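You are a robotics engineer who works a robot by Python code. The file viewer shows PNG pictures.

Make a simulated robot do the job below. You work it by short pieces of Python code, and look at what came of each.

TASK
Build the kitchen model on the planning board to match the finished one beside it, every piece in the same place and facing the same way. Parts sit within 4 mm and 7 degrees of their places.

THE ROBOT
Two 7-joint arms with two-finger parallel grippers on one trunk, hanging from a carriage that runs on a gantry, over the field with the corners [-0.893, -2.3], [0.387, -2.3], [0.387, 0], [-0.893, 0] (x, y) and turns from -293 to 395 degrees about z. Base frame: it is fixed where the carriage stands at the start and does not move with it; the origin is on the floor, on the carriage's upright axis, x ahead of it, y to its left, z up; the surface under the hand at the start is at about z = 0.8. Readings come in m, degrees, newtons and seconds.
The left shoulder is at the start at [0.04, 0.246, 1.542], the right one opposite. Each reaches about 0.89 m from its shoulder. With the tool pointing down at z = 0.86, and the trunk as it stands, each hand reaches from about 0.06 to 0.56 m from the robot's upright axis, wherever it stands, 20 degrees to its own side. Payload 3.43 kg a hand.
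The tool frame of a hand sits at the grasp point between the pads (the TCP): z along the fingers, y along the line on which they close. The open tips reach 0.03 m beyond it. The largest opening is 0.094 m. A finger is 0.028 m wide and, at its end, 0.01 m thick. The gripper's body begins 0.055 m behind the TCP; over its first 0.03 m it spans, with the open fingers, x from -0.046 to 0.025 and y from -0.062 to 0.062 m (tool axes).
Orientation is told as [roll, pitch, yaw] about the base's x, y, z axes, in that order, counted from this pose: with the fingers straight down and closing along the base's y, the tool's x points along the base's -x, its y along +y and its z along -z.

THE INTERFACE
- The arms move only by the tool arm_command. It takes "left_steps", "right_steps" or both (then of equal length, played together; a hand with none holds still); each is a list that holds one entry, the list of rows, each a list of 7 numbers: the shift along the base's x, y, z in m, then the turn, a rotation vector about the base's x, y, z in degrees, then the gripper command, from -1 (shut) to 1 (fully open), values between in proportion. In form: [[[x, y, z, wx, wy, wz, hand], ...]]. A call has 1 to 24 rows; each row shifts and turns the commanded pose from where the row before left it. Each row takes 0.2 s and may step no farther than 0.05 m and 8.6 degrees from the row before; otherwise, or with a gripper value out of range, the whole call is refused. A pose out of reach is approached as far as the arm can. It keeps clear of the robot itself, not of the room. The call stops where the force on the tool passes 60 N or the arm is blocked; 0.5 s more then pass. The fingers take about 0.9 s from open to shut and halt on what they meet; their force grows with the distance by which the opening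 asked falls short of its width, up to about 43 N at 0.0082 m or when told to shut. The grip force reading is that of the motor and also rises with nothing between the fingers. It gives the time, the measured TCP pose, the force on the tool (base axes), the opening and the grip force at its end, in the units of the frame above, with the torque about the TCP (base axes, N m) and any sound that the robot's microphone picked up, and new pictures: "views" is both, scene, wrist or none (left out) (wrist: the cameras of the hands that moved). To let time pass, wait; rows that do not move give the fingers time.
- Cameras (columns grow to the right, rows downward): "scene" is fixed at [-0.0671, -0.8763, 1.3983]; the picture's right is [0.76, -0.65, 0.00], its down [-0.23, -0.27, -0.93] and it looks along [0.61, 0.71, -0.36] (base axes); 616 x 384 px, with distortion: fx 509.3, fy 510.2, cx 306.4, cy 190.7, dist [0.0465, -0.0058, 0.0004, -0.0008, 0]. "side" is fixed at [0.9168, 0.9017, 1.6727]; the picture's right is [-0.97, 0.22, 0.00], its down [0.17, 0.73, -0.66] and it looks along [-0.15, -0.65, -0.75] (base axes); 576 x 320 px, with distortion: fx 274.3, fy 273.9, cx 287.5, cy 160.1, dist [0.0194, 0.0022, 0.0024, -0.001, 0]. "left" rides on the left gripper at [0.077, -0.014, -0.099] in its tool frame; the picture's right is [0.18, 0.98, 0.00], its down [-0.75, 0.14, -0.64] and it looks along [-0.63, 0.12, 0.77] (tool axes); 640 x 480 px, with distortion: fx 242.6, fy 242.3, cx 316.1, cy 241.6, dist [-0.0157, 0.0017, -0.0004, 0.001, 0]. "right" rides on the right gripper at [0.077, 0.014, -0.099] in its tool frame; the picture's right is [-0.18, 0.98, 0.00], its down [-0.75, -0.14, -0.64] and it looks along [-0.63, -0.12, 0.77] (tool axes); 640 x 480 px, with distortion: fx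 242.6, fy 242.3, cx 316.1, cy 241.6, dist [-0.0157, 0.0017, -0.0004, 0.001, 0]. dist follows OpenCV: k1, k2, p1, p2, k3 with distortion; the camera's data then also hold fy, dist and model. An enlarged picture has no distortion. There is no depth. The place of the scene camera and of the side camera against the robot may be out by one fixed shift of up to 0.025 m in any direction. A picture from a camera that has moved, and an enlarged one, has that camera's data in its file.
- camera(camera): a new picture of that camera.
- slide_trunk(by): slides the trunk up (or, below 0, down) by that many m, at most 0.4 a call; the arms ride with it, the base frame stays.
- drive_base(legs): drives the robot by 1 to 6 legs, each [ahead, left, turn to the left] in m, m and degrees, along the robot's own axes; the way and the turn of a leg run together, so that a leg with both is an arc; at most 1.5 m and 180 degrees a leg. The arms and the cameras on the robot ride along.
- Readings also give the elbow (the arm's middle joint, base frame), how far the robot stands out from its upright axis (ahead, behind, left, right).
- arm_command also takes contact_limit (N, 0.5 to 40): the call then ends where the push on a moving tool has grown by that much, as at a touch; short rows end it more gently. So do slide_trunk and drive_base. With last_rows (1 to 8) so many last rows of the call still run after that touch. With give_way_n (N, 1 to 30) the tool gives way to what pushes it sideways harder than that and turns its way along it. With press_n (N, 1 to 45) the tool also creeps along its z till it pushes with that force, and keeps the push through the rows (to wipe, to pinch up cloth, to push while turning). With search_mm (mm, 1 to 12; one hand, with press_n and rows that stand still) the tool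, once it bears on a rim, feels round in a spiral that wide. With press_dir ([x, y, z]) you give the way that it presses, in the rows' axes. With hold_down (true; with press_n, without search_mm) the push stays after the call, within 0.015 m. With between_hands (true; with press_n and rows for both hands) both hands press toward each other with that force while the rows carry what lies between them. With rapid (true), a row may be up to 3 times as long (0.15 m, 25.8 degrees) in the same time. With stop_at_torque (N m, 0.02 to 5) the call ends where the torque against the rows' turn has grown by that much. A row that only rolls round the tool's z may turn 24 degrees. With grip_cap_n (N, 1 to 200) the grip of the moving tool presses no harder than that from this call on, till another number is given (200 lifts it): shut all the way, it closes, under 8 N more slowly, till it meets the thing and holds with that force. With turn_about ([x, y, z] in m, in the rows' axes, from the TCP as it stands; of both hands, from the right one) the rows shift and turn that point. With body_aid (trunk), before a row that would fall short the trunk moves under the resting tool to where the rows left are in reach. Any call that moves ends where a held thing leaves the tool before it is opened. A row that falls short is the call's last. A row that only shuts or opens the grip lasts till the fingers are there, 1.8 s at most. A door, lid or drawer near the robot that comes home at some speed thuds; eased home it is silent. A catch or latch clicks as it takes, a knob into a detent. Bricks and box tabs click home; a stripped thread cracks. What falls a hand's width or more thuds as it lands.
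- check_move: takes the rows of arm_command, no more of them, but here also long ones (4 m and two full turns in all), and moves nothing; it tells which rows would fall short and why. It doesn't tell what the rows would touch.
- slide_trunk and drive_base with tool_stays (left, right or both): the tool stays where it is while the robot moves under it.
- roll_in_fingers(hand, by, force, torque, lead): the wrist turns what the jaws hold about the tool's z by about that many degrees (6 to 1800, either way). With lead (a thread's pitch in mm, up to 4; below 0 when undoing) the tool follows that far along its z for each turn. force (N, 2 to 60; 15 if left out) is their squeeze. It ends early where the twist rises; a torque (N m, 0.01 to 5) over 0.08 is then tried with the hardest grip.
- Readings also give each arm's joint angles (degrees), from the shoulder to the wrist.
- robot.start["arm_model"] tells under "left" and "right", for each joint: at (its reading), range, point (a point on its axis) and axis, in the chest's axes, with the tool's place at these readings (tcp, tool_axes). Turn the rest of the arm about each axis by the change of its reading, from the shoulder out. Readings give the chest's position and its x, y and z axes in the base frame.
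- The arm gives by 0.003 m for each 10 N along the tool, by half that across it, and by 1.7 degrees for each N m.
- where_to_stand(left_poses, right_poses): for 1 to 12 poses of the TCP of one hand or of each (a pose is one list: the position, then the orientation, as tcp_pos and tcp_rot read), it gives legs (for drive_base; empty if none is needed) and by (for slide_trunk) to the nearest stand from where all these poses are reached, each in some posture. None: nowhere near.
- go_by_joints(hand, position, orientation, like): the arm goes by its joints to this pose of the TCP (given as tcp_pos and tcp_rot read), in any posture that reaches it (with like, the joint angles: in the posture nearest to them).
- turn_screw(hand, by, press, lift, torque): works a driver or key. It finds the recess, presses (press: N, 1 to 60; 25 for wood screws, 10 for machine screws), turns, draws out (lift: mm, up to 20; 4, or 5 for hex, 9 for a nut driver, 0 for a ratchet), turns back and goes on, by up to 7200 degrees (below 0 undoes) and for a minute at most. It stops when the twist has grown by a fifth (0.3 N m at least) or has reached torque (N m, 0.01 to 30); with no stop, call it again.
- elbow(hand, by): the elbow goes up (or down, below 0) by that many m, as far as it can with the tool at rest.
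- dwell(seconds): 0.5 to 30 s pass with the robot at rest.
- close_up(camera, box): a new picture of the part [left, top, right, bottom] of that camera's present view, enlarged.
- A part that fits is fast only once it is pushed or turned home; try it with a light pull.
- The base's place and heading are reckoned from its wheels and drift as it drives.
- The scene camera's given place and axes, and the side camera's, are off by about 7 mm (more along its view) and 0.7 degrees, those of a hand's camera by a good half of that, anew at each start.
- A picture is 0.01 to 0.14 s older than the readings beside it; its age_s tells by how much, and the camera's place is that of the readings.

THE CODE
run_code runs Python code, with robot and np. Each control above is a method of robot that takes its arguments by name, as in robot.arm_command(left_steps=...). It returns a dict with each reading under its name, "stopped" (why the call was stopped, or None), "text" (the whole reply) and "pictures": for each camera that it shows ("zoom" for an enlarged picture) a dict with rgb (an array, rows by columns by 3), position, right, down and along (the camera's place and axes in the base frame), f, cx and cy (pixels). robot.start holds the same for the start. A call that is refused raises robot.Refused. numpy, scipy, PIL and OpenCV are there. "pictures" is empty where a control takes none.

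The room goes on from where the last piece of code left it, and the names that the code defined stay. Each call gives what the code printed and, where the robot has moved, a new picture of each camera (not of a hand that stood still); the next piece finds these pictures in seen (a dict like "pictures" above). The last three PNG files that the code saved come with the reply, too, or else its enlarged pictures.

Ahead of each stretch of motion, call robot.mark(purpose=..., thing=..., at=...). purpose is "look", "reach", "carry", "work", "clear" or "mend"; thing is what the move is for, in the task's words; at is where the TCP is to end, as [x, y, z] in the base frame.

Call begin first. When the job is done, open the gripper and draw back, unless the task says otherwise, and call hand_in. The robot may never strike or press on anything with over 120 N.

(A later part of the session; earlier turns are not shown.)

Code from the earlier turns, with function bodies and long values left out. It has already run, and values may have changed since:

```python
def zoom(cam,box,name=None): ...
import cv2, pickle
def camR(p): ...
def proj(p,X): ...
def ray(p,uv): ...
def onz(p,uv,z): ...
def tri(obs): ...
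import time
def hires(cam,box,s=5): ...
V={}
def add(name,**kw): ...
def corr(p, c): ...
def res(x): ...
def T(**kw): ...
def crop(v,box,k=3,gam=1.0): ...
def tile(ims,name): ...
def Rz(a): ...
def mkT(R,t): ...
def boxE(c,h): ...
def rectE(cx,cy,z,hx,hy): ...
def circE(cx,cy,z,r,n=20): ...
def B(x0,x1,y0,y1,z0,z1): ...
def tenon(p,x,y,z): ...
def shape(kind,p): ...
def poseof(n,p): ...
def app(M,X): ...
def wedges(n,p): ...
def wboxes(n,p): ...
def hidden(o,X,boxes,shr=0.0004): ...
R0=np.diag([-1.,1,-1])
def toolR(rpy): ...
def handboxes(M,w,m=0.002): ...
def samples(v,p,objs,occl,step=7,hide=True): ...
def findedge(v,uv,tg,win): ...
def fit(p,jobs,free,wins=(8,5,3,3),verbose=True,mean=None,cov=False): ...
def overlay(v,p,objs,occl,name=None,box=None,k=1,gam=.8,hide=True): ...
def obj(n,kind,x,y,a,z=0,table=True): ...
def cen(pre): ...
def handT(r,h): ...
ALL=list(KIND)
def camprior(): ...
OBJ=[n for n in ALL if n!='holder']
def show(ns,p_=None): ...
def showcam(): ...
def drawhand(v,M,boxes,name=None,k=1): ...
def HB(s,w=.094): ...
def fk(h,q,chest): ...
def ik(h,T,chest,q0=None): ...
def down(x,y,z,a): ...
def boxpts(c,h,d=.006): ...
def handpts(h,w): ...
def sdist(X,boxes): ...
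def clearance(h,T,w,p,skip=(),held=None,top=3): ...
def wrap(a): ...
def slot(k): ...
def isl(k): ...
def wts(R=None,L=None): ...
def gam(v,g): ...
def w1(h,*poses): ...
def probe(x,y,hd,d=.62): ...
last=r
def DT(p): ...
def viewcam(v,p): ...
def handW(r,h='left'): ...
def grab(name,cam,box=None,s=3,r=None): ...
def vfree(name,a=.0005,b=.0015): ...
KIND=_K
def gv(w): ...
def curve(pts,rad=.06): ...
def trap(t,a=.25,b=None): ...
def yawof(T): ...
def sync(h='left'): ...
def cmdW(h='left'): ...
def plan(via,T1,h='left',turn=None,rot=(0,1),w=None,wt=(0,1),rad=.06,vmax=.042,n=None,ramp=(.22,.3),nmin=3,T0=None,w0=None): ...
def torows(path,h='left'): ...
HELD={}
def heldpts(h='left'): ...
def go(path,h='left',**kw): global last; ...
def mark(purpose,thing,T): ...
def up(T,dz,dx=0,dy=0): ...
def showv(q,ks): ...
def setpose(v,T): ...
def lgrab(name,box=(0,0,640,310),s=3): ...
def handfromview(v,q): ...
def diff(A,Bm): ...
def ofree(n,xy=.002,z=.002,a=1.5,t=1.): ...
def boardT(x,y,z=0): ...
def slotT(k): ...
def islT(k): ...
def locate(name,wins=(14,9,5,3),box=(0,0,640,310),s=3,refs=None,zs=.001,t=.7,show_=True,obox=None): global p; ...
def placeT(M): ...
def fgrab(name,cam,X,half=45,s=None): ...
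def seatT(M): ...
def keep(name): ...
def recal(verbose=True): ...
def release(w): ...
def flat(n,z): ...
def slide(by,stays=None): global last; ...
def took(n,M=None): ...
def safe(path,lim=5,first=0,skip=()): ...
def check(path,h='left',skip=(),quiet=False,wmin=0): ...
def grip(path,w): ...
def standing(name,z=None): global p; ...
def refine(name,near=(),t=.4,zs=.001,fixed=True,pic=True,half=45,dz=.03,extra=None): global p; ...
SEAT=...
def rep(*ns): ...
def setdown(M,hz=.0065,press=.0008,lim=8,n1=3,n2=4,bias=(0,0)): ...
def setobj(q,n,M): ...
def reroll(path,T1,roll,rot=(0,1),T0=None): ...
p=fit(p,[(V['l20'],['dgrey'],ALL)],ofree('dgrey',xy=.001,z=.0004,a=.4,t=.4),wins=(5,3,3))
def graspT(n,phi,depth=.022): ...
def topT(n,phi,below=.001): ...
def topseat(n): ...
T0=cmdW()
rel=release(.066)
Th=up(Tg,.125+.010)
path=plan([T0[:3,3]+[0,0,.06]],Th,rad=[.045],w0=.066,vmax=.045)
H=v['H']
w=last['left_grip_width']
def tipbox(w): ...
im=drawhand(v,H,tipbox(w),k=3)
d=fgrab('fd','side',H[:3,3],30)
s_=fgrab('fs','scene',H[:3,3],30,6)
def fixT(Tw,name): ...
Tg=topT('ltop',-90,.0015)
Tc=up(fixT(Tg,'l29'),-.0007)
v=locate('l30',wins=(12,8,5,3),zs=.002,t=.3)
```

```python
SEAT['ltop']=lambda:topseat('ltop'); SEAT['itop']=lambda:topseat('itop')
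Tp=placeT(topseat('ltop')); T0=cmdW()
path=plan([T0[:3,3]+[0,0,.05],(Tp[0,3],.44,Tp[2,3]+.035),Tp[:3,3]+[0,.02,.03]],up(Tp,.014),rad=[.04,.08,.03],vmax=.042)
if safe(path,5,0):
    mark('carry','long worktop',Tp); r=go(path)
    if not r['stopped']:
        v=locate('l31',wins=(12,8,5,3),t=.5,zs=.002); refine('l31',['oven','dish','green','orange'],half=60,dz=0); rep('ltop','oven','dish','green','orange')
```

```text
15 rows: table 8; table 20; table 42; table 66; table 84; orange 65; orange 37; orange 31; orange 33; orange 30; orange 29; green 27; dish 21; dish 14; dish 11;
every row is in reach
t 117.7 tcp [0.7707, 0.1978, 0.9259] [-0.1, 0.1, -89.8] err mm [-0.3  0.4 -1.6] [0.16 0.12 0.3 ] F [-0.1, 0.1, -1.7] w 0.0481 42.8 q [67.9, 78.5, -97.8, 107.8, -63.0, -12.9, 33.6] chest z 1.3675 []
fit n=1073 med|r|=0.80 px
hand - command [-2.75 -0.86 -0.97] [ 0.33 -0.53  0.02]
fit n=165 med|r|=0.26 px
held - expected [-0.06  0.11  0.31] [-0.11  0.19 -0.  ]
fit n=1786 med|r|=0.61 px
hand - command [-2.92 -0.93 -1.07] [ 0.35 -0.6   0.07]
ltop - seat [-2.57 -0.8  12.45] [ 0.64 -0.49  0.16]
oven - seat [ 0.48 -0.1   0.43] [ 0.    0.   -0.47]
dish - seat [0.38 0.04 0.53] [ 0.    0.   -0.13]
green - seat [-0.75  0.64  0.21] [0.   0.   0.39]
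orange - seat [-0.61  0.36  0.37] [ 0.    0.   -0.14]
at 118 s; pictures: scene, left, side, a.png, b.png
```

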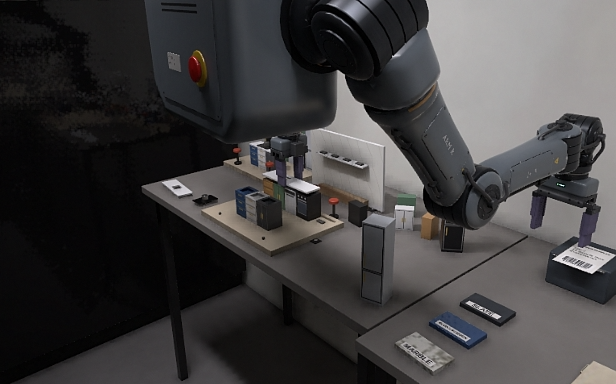

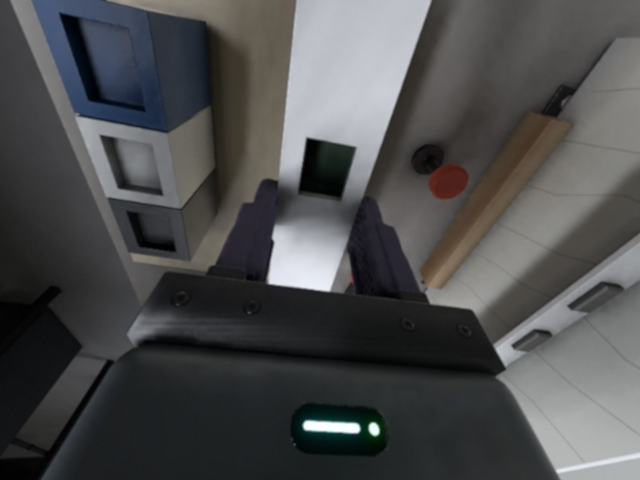

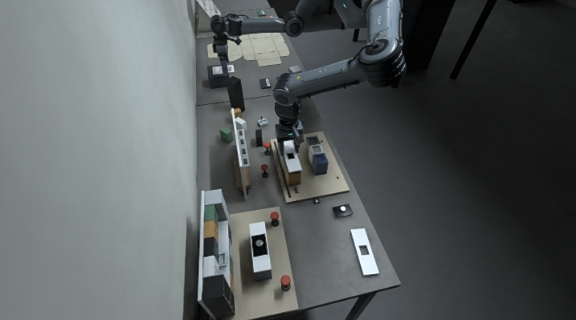

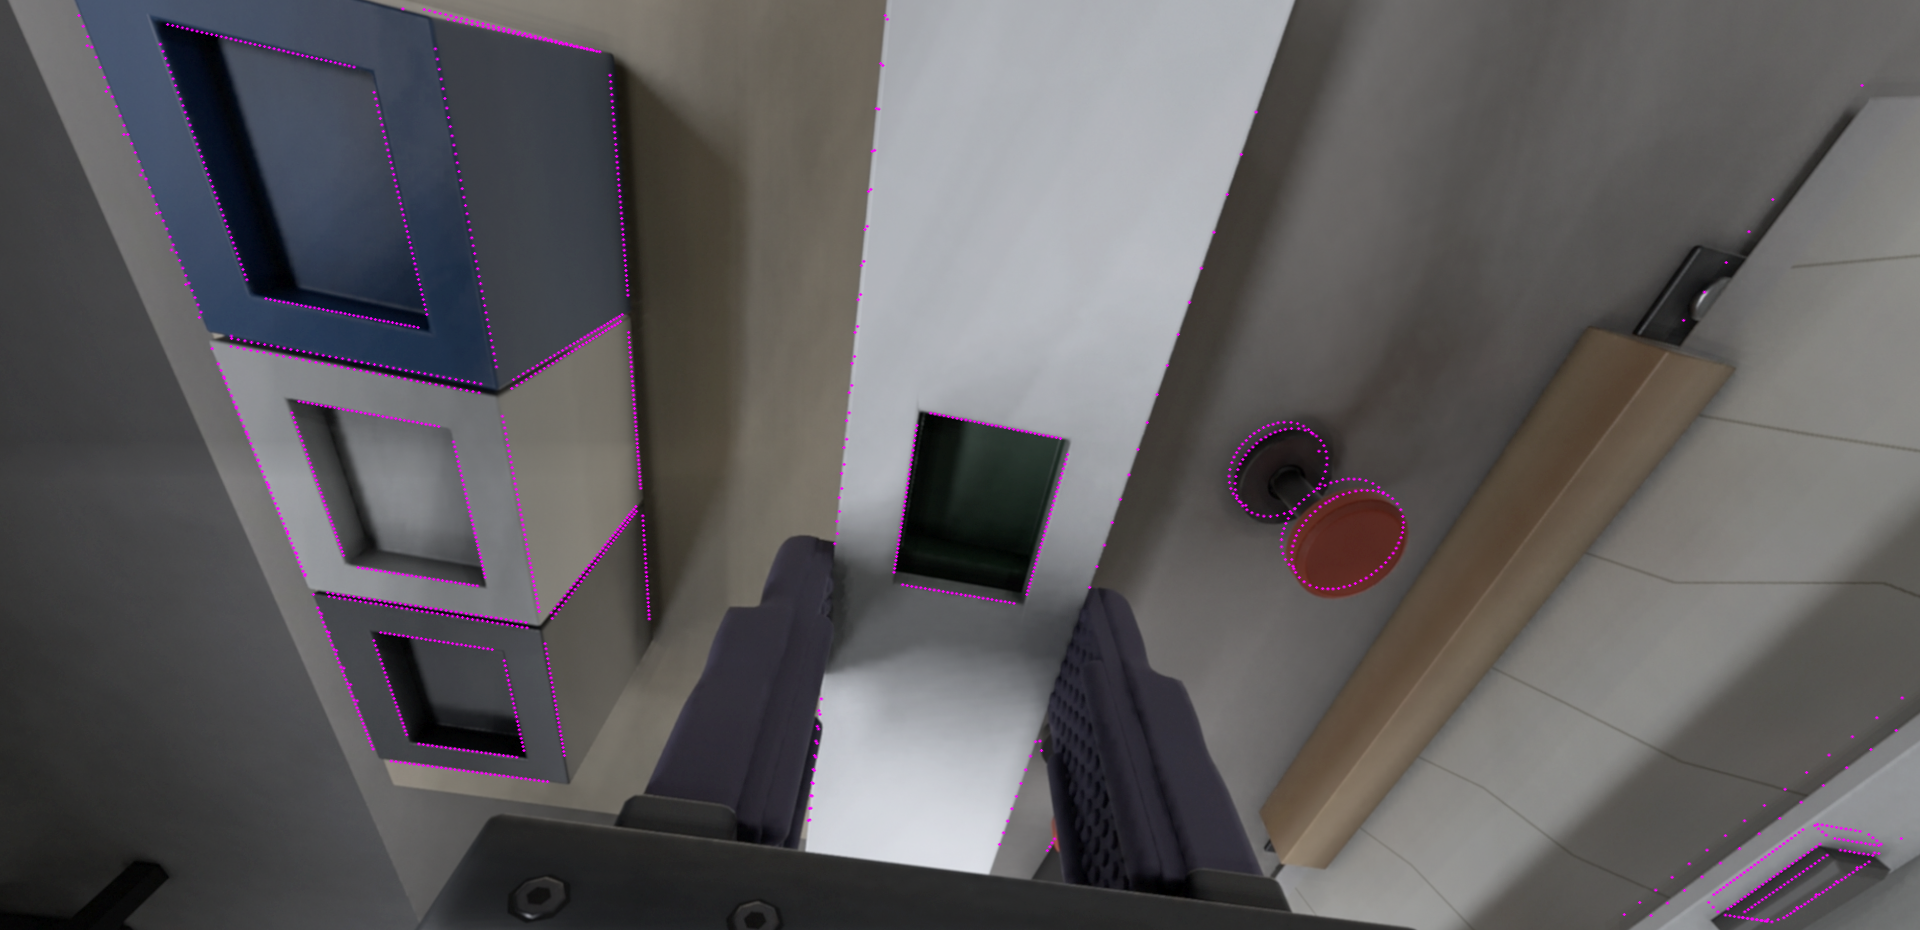

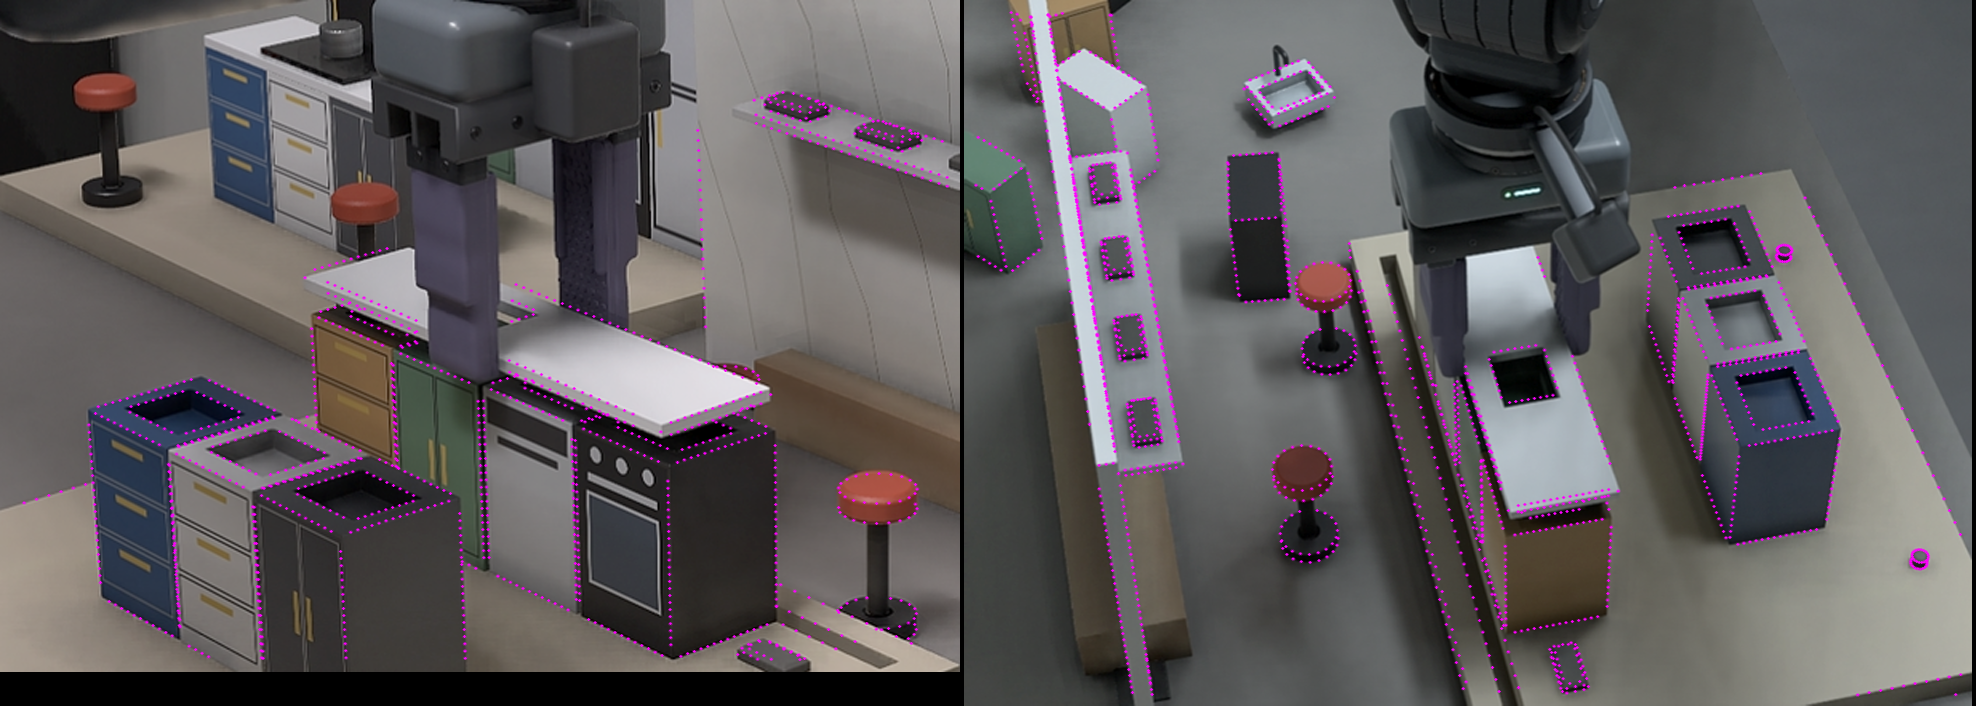

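```python
src7=r'''
def gradim(v):
    if 'gx' not in v:
        f=cv2.GaussianBlur(((v['rgb'].astype(np.float32)/255)**0.7*255),(0,0),2.0)
        v['gx']=cv2.Sobel(f,cv2.CV_32F,1,0,ksize=3)/8; v['gy']=cv2.Sobel(f,cv2.CV_32F,0,1,ksize=3)/8
def coarse(views,objs,q,R=.005,st=.001,sign=1,Rz_=None):
    """best world shift of the objects (sign=1) by edge support"""
    g=np.arange(-R,R+1e-9,st); gz=g if Rz_ is None else np.arange(-Rz_,Rz_+1e-9,st); Gd=np.stack(np.meshgrid(g,g,gz),-1).reshape(-1,3); sc=np.zeros(len(Gd))
    for v in views:
        gradim(v); cam=viewcam(v,q); X=[];N=[]
        for n,(ei,tt,uv,tg) in samples(v,q,objs,ALL,step=12).items():
            E=wedges(n,q); X.append(E[ei,0]+tt[:,None]*(E[ei,1]-E[ei,0])); N.append(np.stack([-tg[:,1],tg[:,0]],1))
        if not X: continue
        X=np.concatenate(X); N=np.concatenate(N); h,w=v['rgb'].shape[:2]
        for i,d in enumerate(Gd):
            uv=np.round(proj(cam,X+d)).astype(int); a=uv[:,0].clip(0,w-1); b=uv[:,1].clip(0,h-1)
            m=np.linalg.norm(v['gx'][b,a]*N[:,:1]+v['gy'][b,a]*N[:,1:],axis=1); sc[i]+=np.sqrt(np.minimum(m,12)).sum()
    return Gd[sc.argmax()]
def relocate(name,refs=None,zs=.001,t=.7,show_=True,obox=None,R=.005,hR=.002):
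    global p
    v=V[name]; n=HELD['left'][0] if 'left' in HELD else None
    for i in range(6): p[name+'#%d'%i]=0.
    if n: setobj(p,n,cmdW()@HELD['left'][1])
    refs=refs or [a for a in OBJ if a!=n]
    d=-coarse([v],refs,p,R); c=camR(viewcam(v,p))@d
    for i in range(3): p[name+'#%d'%i]=float(c[i])
    p=fit(p,[(v,refs,ALL)],vfree(name,.002,.004),wins=(8,5,3,3))
    Hh=handfromview(v,p); v['H']=Hh; v['hands']=handboxes(Hh,last['left_grip_width']); print('hand - command',*diff(Hh,cmdW()))
    if n:
        M0=Hh@HELD['left'][1]; setobj(p,n,M0)
        if hR: setobj(p,n,up(M0,*np.roll(coarse([v],[n],p,hR,.0005),1)))
        p=fit(p,[(v,[n],ALL)],ofree(n,z=zs,t=t),wins=(6,4,3,3)); M=poseof(n,p); print('held - expected',*diff(M,M0))
        HELD['left']=(n,np.linalg.inv(Hh)@M)
    if show_: overlay(v,p,OBJ,ALL,'a.png',box=obox)
    return v
def locate(name,wins=None,box=(0,0,640,310),s=3,**kw):
    lgrab(name,box,s); return relocate(name,**kw)
'''
open('lib7.py','w').write(src7); exec(src7)
t0=time.time(); v=relocate('l31',hR=0,t=.3); print(time.time()-t0)
refine('l31',['oven','dish','green','orange','blue','white','dgrey'],half=60,dz=0); rep('ltop','oven','dish','green','orange','blue','white','dgrey')
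overlay(v,p,OBJ,ALL,'a.png')
```

```text
fit n=1106 med|r|=0.75 px
hand - command [-2.24 -0.01 -2.64] [0.03 0.14 0.41]
fit n=167 med|r|=0.22 px
held - expected [-0.07  0.16  0.55] [-0.08  0.05 -0.01]
1.8551051616668701
fit n=2432 med|r|=0.33 px
hand - command [-2.67 -0.06 -2.87] [ 0.12 -0.03  0.5 ]
ltop - seat [-2.68  0.06 11.19] [0.09 0.08 0.54]
oven - seat [ 0.46 -0.23  0.45] [ 0.    0.   -0.78]
dish - seat [0.38 0.04 0.53] [ 0.    0.   -0.14]
green - seat [-0.79  0.77  0.26] [0.   0.   0.63]
orange - seat [-0.63  0.33  0.42] [ 0.    0.   -0.16]
blue - seat [ 0.17 -0.48  0.28] [ 0.    0.   -0.19]
white - seat [-0.36 -0.26  0.34] [ 0.    0.   -0.17]
dgrey - seat [-0.28 -0.03  0.32] [ 0.    0.   -0.28]
at 118 s; pictures: b.png, a.png
```

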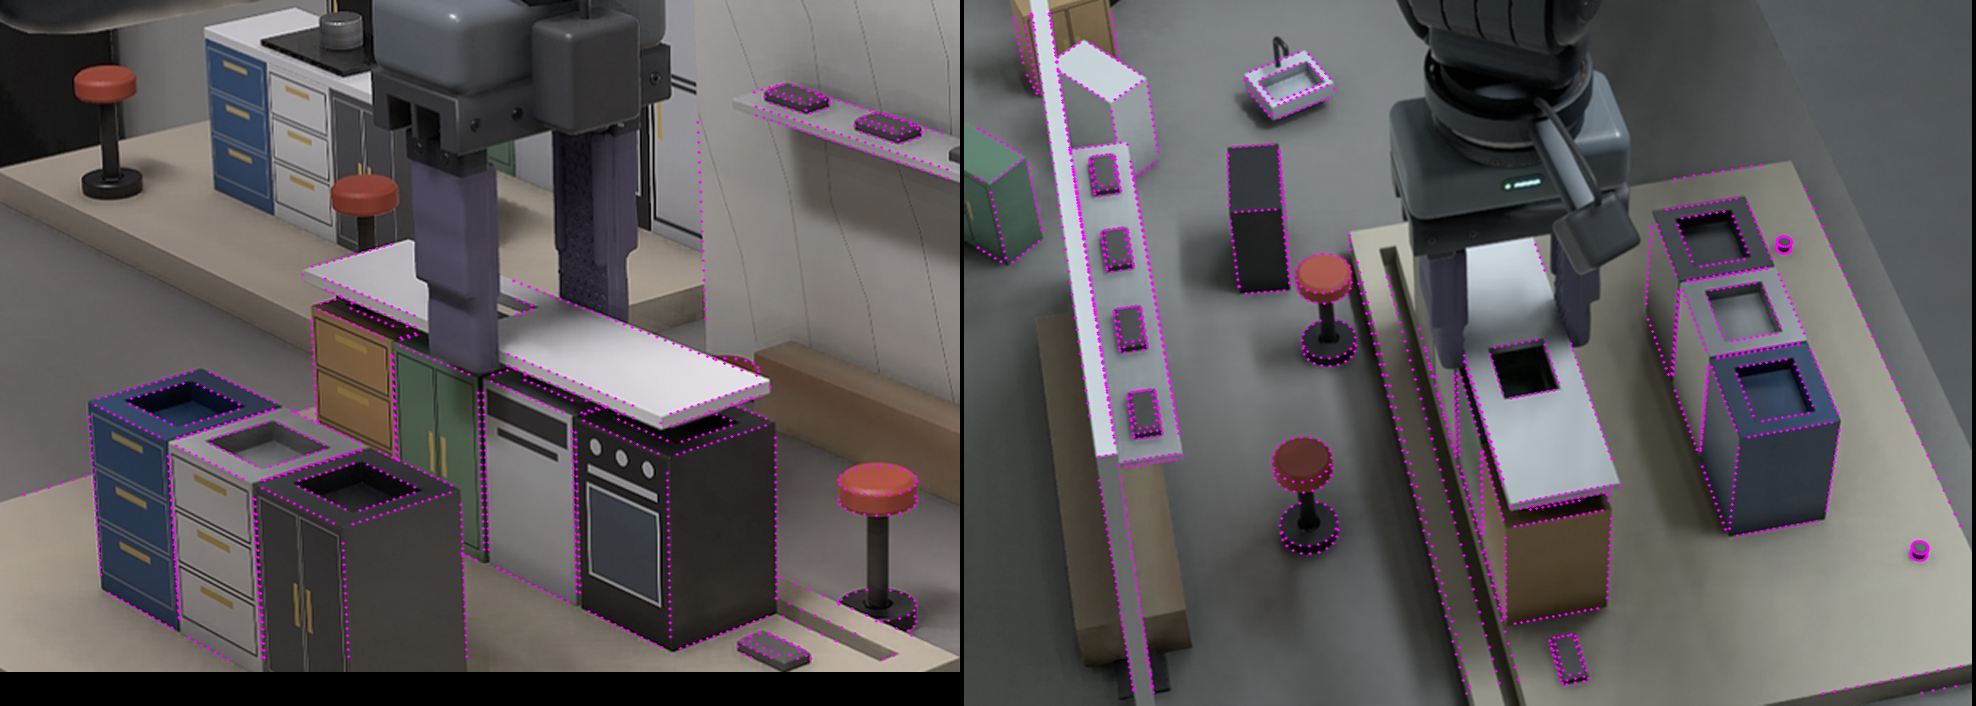

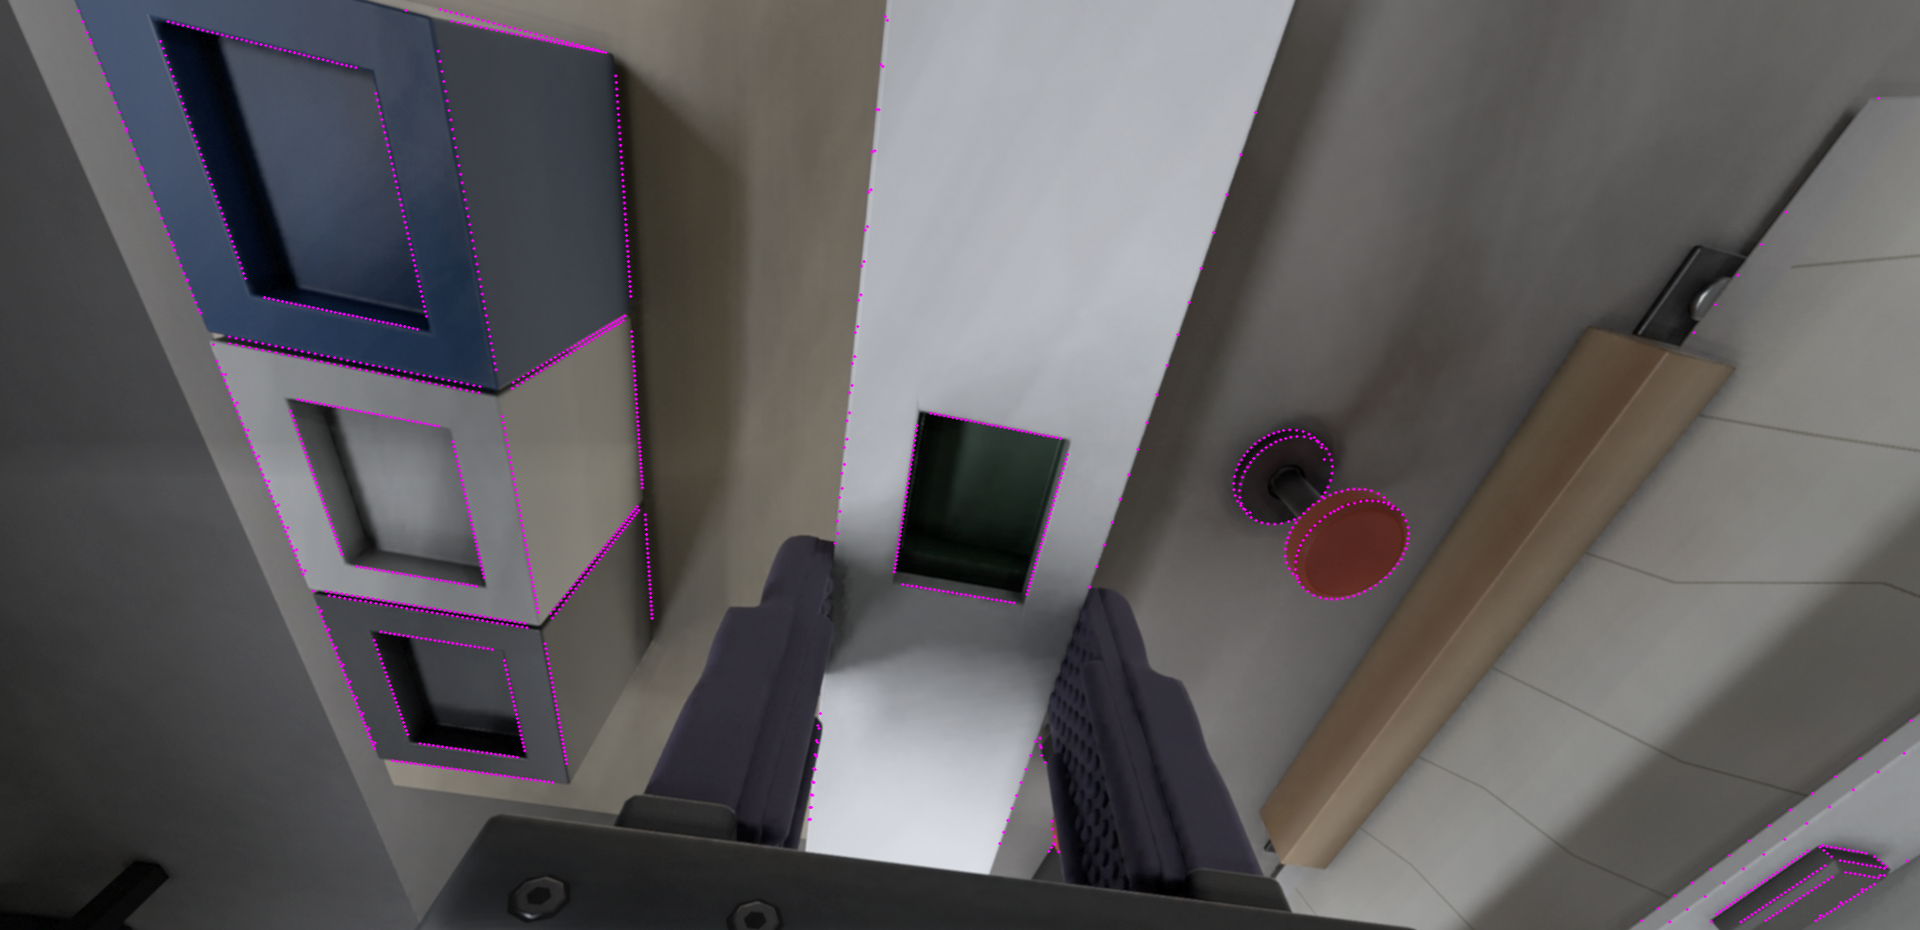

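```python
M=topseat('ltop')@mkT(Rz(.3),[-.0001,0,0])
setdown(M,hz=.0078,press=-.0015,lim=6)
v=locate('l32',hR=0,t=.3,show_=False); refine('l32',['oven','dish','green','orange'],half=60,dz=0); rep('ltop','oven','dish','green','orange')
```

```text
t 119.2 tcp [0.773, 0.198, 0.9183] [0.0, 0.1, -90.2] err mm [-0.5  0.6  0.5] [0.25 0.1  0.14] F [-1.0, 0.1, -0.6] w 0.0481 43.1 q [67.1, 77.4, -98.0, 106.3, -61.9, -12.9, 32.6] chest z 1.3675 []
fit n=1157 med|r|=0.44 px
hand - command [-1.86 -0.06 -1.24] [ 0.17 -0.03  0.36]
fit n=166 med|r|=0.23 px
held - expected [-0.04  0.08  0.21] [-0.03  0.07 -0.03]
fit n=1771 med|r|=0.34 px
hand - command [-1.79 -0.09 -1.23] [ 0.19 -0.01  0.34]
ltop - seat [0.77 0.03 3.21] [ 0.04 -0.06  0.12]
oven - seat [ 0.48 -0.28  0.45] [ 0.    0.   -0.89]
dish - seat [0.37 0.02 0.51] [ 0.    0.   -0.11]
green - seat [-0.44  0.81  0.3 ] [0.   0.   0.25]
orange - seat [-0.51  0.2   0.44] [0.   0.   0.02]
at 119 s; pictures: scene, left, side, b.png
```

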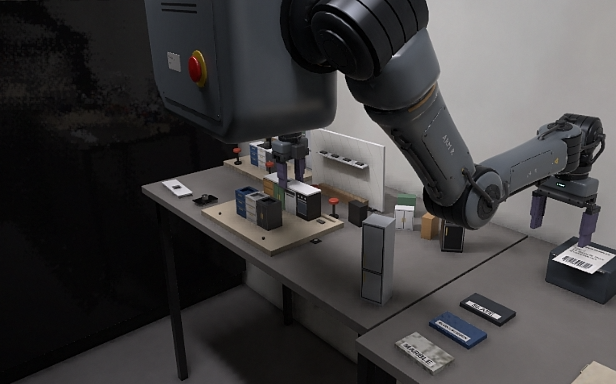

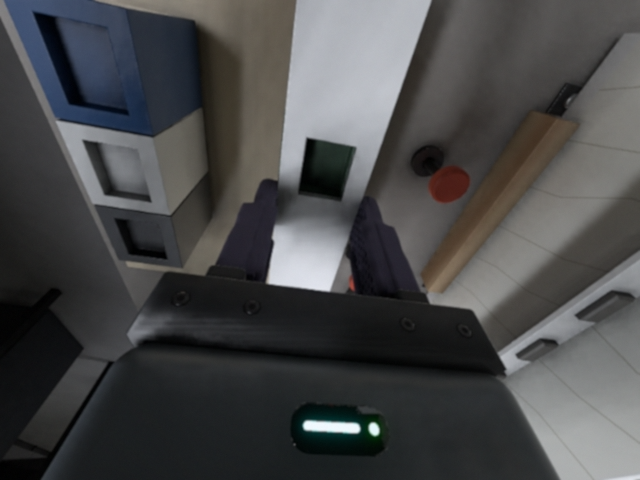

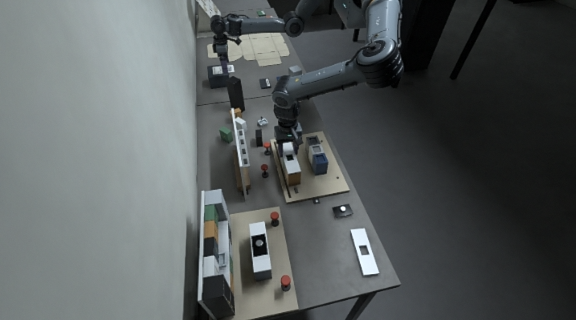

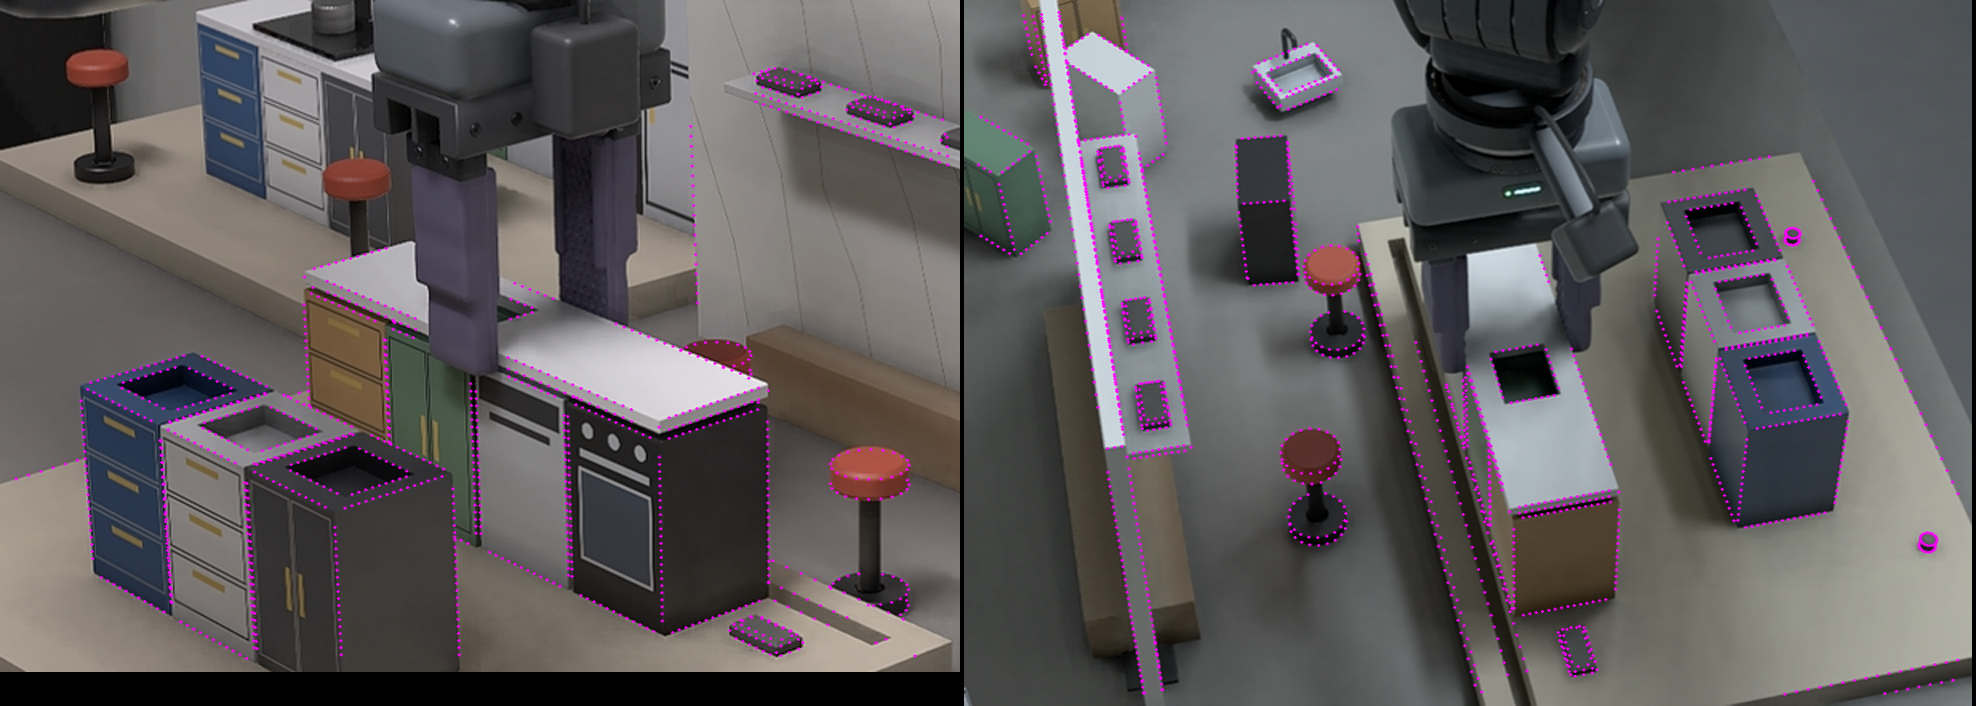

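```python
T0=cmdW(); go([(up(T0,-.0005,-.001),0.),(up(T0,-.0017,-.0012),0.),(up(T0,-.0026,-.0012),0.)],contact_limit=5)
rel=release(.066); setobj(p,'ltop',topseat('ltop'))
T0=cmdW(); Tg=topT('itop',-90,.001); Th=up(Tg,.011,.002,.001)
path=plan([T0[:3,3]+[0,0,.035],(.68,.42,.94),Th[:3,3]+[0,0,.03]],Th,rad=[.025,.1,.03],w0=.066,vmax=.045,rot=(.2,.8))
if safe(path,5):
    mark('clear','long worktop',T0); go(rel)
    mark('reach','island worktop',Tg); go(path)
    v=locate('l33'); refine('l33',['ltop'],half=60,dz=0,extra=ofree('ltop')); rep('ltop')
```

```text
t: 120.3
left_tcp_pos: [0.7726, 0.1974, 0.9179]
left_tcp_rot: [0.0, 0.0, -90.2]
left_ft_force: [0.3, 0.2, 0.6]
left_ft_torque: [0.02, 0.02, 0.02]
left_grip_width: 0.0481
left_grip_force: 43.0
left_joint angles: [66.9, 77.6, -97.9, 106.4, -61.8, -12.9, 32.5]
left_elbow: [0.5713, 0.3467, 1.3191]
right_tcp_pos: [0.9591, -0.4661, 0.9416]
right_tcp_rot: [0.1, 0.0, -6.8]
right_ft_force: [-0.1, 1.7, 0.2]
right_ft_torque: [-0.01, -0.01, 0.03]
right_grip_width: 0.0942
right_grip_force: 0.0
right_joint angles: [33.9, -3.1, -3.7, 65.5, -3.1, -99.6, 7.9]
right_elbow: [0.5959, -0.4594, 1.1038]
left joints allow a turn about the tool's z of: [200.0, -140.0]
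trunk travel left (down, up): [-0.519, 0.262]
robot x, y, heading: [0.3747, -0.2034, -6.8]
stands out: [0.66, 0.094, 0.64, 0.307]
chest position: [0.3719, -0.2023, 1.3675]
chest axes: [[0.9929, -0.1187, 0.0001], [0.1187, 0.9929, 0.0], [-0.0001, 0.0, 1.0]]
stops so far: 1
stopped in row 3 (left hand): the force on the tool changed by as much as was asked; the commanded pose now lies on the row's line, as far along as the tool got
t 120.3 tcp [0.7726, 0.1974, 0.9179] [0.0, 0.0, -90.2] err mm [0. 0. 0.] [0. 0. 0.] F [0.3, 0.2, 0.6] w 0.0481 43.0 q [66.9, 77.6, -97.9, 106.4, -61.8, -12.9, 32.5] chest z 1.3675 []
15 rows: ltop 8; ltop 16; ltop 27; ltop 28; ltop 26; ltop 29; ltop 59; hob 78; hob 68; itop 67; itop 53; itop 42; itop 26; itop 13; itop 9;
every row is in reach
t 121.2 tcp [0.7726, 0.1967, 0.9179] [0.0, 0.0, -90.2] err mm [ 0.  -0.7  0. ] [ 0.  0. -0.] F [0.1, 0.7, -0.4] w 0.0659 0.0 q [66.9, 77.6, -97.9, 106.6, -61.8, -13.0, 32.6] chest z 1.3675 []
t 124.7 tcp [0.6146, 0.5998, 0.8445] [0.3, -0.3, -96.7] err mm [ 0.2 -0.1 -0.5] [-0.33 -0.26 -0.18] F [-0.9, 0.8, 0.3] w 0.0659 0.1 q [36.3, 78.6, -112.4, 39.6, -18.3, 39.7, -7.3] chest z 1.3676 []
fit n=256 med|r|=0.64 px
hand - command [-1.18 -2.07 -1.19] [-0.01 -0.02 -0.03]
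fit n=565 med|r|=0.29 px
hand - command [-1.2  -2.06 -1.2 ] [-0.03 -0.04 -0.03]
ltop - seat [0.15 0.5  0.88] [ 0.03 -0.19  0.11]
at 125 s; pictures: scene, left, side, a.png, b.png
```

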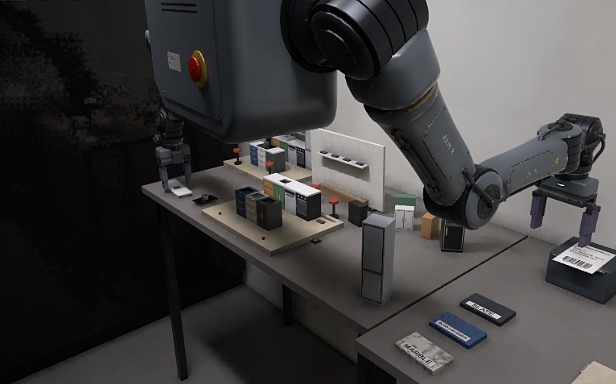

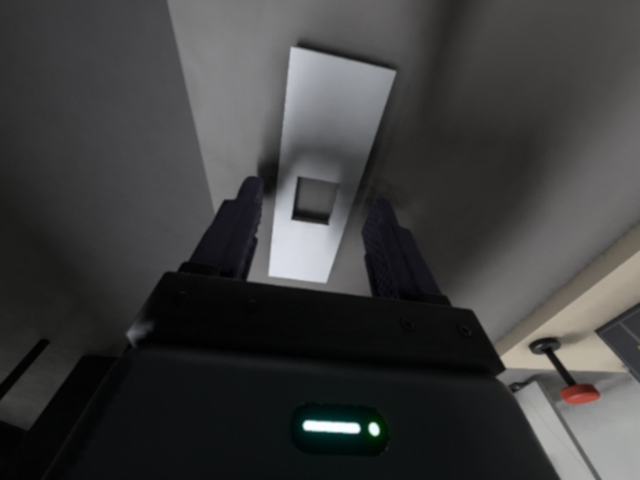

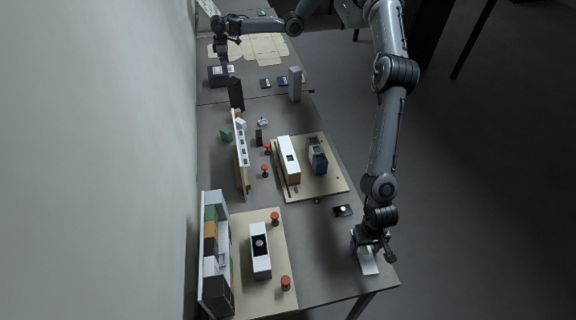

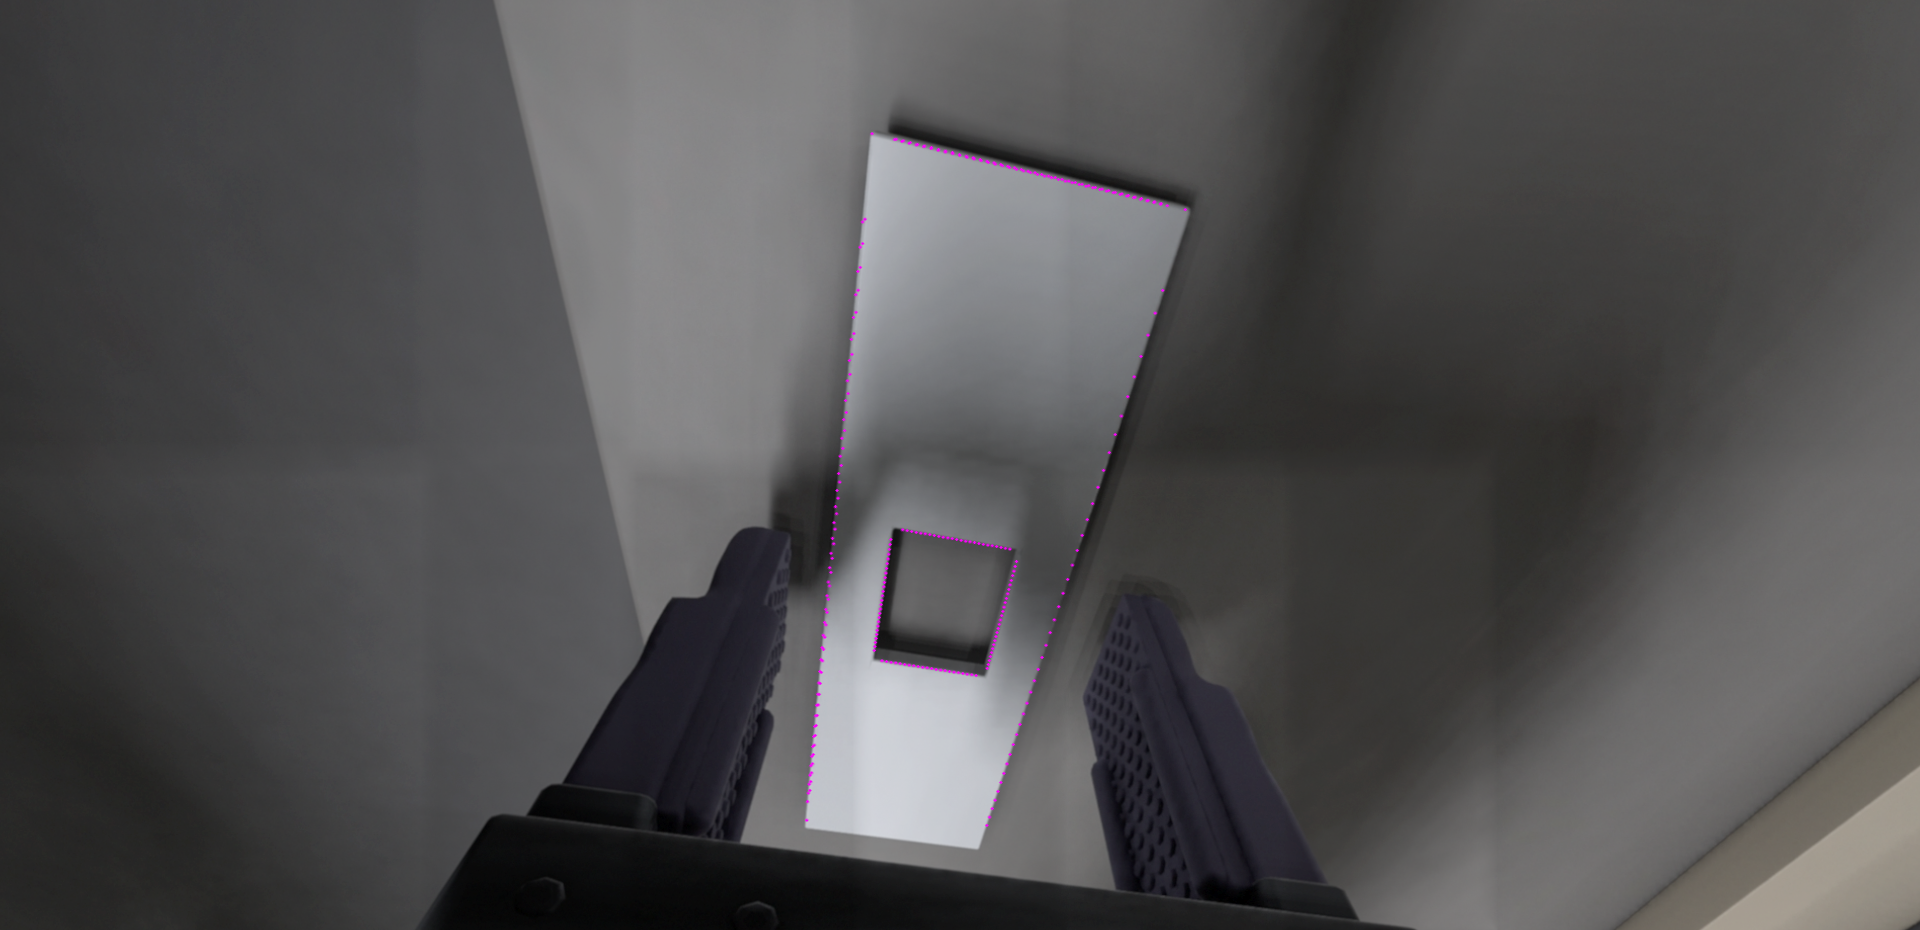

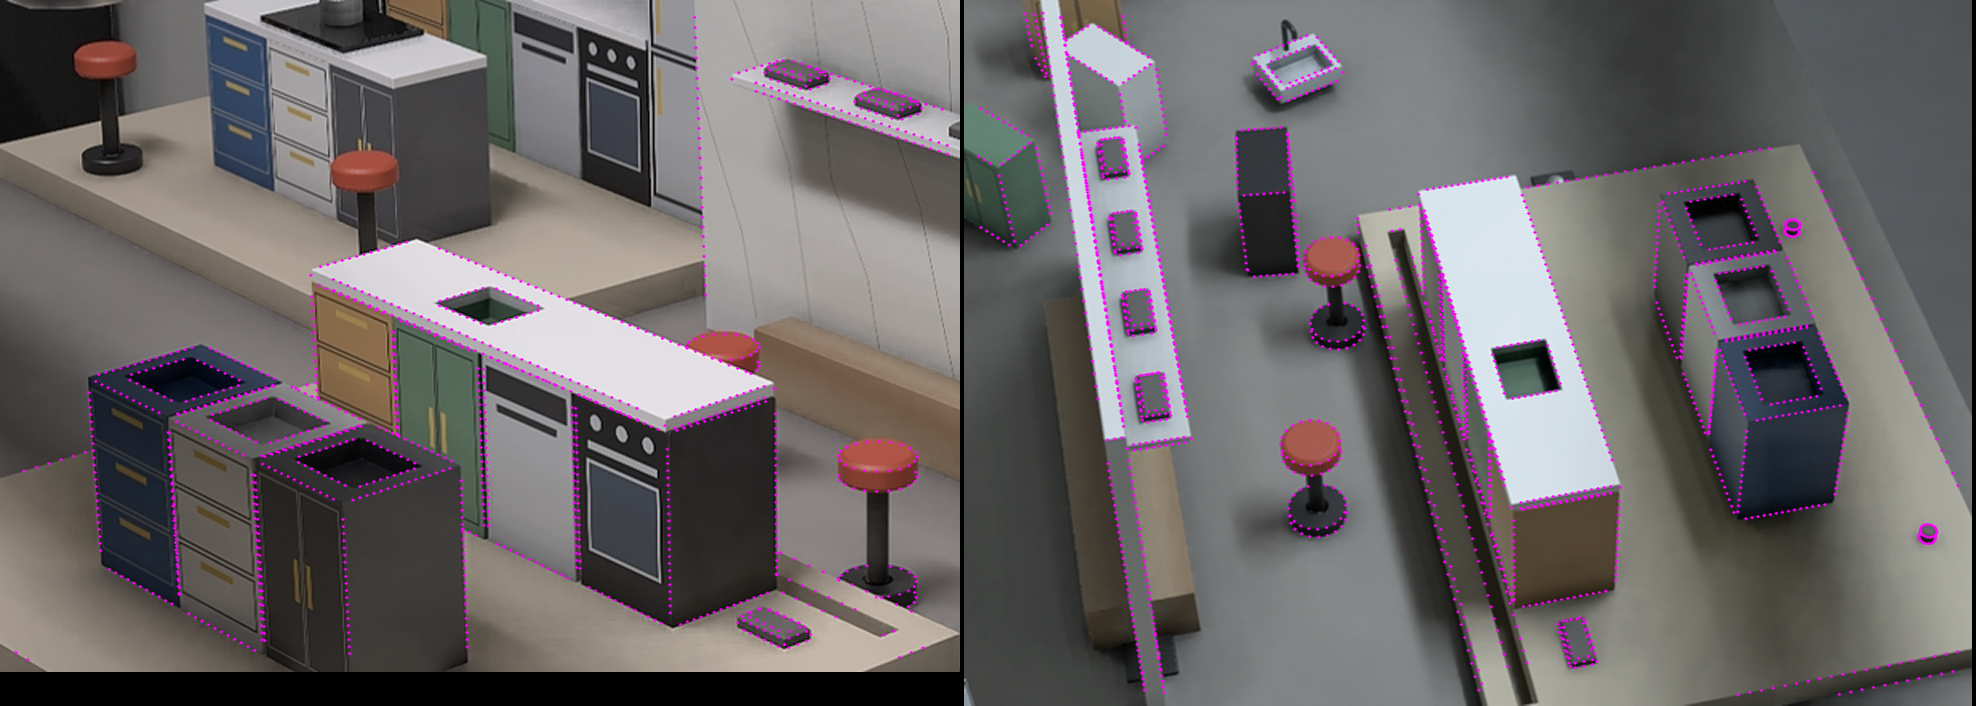

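```python
q=dict(p); FB=mkT(Rz(-2.55),[0,0,0]); 
c0=np.array([.8485,.3798,p['board.z']]); FB[:3,3]=c0-FB[:3,:3]@[p['bx0'],-p['bw']/2,0]
NOM={'fridge':(0,-2.5,0),'oven':(0,-1.5,0),'dish':(0,-.5,0),'green':(0,.5,0),'orange':(0,1.5,0),'btall':(0,2.5,0),'dgrey':(p['isx'],-1,0),'white':(p['isx'],0,0),'blue':(p['isx'],1,0),
 'ltop':(0,0,p['uh']+.0008),'itop':(p['isx'],0,p['uh']+.0008),'hob':(p['isx'],0,p['uh']+.005),'sink':(0,.5,p['uh']+.005),'wall':(p['slx'],0,.1812),
 'wwhite':(p['slx']+p['shx'],1.5,.1154),'wblack':(p['slx']+p['shx'],.5,.1154),'worange':(p['slx']+p['shx'],-.5,.1154),'wgreen':(p['slx']+p['shx'],-1.5,.1154),
 'stA':(p['pgx'],p['pgy']/p['pitch'],0),'stB':(p['pgx'],-p['pgy']/p['pitch'],0)}
FIN=['Fboard']; KIND['Fboard']='fboard'; setobj(q,'Fboard',FB)
q=fit(q,[(V[k],['Fboard'],[]) for k in('s0','d0','l0')],ofree('Fboard',xy=.003,z=.0003,t=0),wins=(8,5,3)); FB=poseof('Fboard',q); show(['Fboard'],q)
for n,(x,k,z) in NOM.items():
    KIND['F'+n]=KIND[n]; FIN.append('F'+n); setobj(q,'F'+n,FB@mkT(np.eye(3),[x,k*p['pitch'],z]))
f={}
for n in FIN: f.update(ofree(n,xy=.0015,z=.0015,a=.5,t=0))
occ=FIN+['wall']
q=fit(q,[(V[k],FIN,occ) for k in('s0','d0')],f,wins=(5,4,3,3)); FB=poseof('Fboard',q)
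FREL={}
for n,(x,k,z) in NOM.items():
    FREL[n]=np.linalg.inv(FB)@poseof('F'+n,q); print(n,(FREL[n][:3,3]*1000).round(1),((FREL[n][:3,3]-[x,k*p['pitch'],z])*1000).round(1))
tile([overlay(V['s0'],q,FIN,occ,box=(430,30,950,480),k=2),overlay(V['d0'],q,FIN,occ,box=(100,780,730,1590),k=1.1)],'a.png')
pF={k:q[k] for k in q if k.startswith('F')}
for n in FIN: KIND.pop(n)
print(np.linalg.inv(poseof('board',p))@poseof('ltop',p)[:,3])
```

```text
fit n=460 med|r|=0.42 px
Fboard [1.0557 0.5403 0.8148] -2.59 [np.float64(0.0), np.float64(0.0)]
fit n=2882 med|r|=0.28 px
fridge [  -0.2 -127.2    0.8] [-0.2  0.2  0.8]
oven [ -0.1 -76.5   0.8] [-0.1 -0.1  0.8]
dish [ -0.1 -25.8   0.3] [-0.1 -0.4  0.3]
green [-0.2 24.6  0.7] [-0.2 -0.9  0.7]
orange [-0.1 76.7  0.7] [-0.1  0.2  0.7]
btall [ -0.1 127.3   1.3] [-0.1 -0.1  1.3]
dgrey [-115.7  -51.1    1.2] [-0.9 -0.2  1.2]
white [-114.7    0.3    1.3] [0.1 0.3 1.3]
blue [-114.8   50.6    0.8] [ 0.  -0.4  0.8]
ltop [-0.5  0.2 73. ] [-0.5  0.2  0.9]
itop [-114.9    0.    72.9] [-0.1  0.   0.8]
hob [-114.9    0.2   78. ] [-0.1  0.2  1.7]
sink [-0.2 25.3 77.8] [-0.2 -0.2  1.5]
wall [ 29.   -0.1 182. ] [ 0.1 -0.1  0.8]
wwhite [ 10.7  76.3 116.7] [-0.  -0.1  1.3]
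wblack [ 11.   26.5 116.6] [0.3 1.  1.2]
worange [ 11.  -25.3 116.7] [0.3 0.2 1.3]
wgreen [ 10.8 -75.4 116.7] [0.1 1.  1.3]
stA [-174.9  104.9    0.9] [-0.1 -0.   0.9]
stB [-174.9 -104.8    0.8] [-0.1  0.1  0.8]
[0.0001 0.0005 0.0725 1.    ]
at 125 s; pictures: a.png
```

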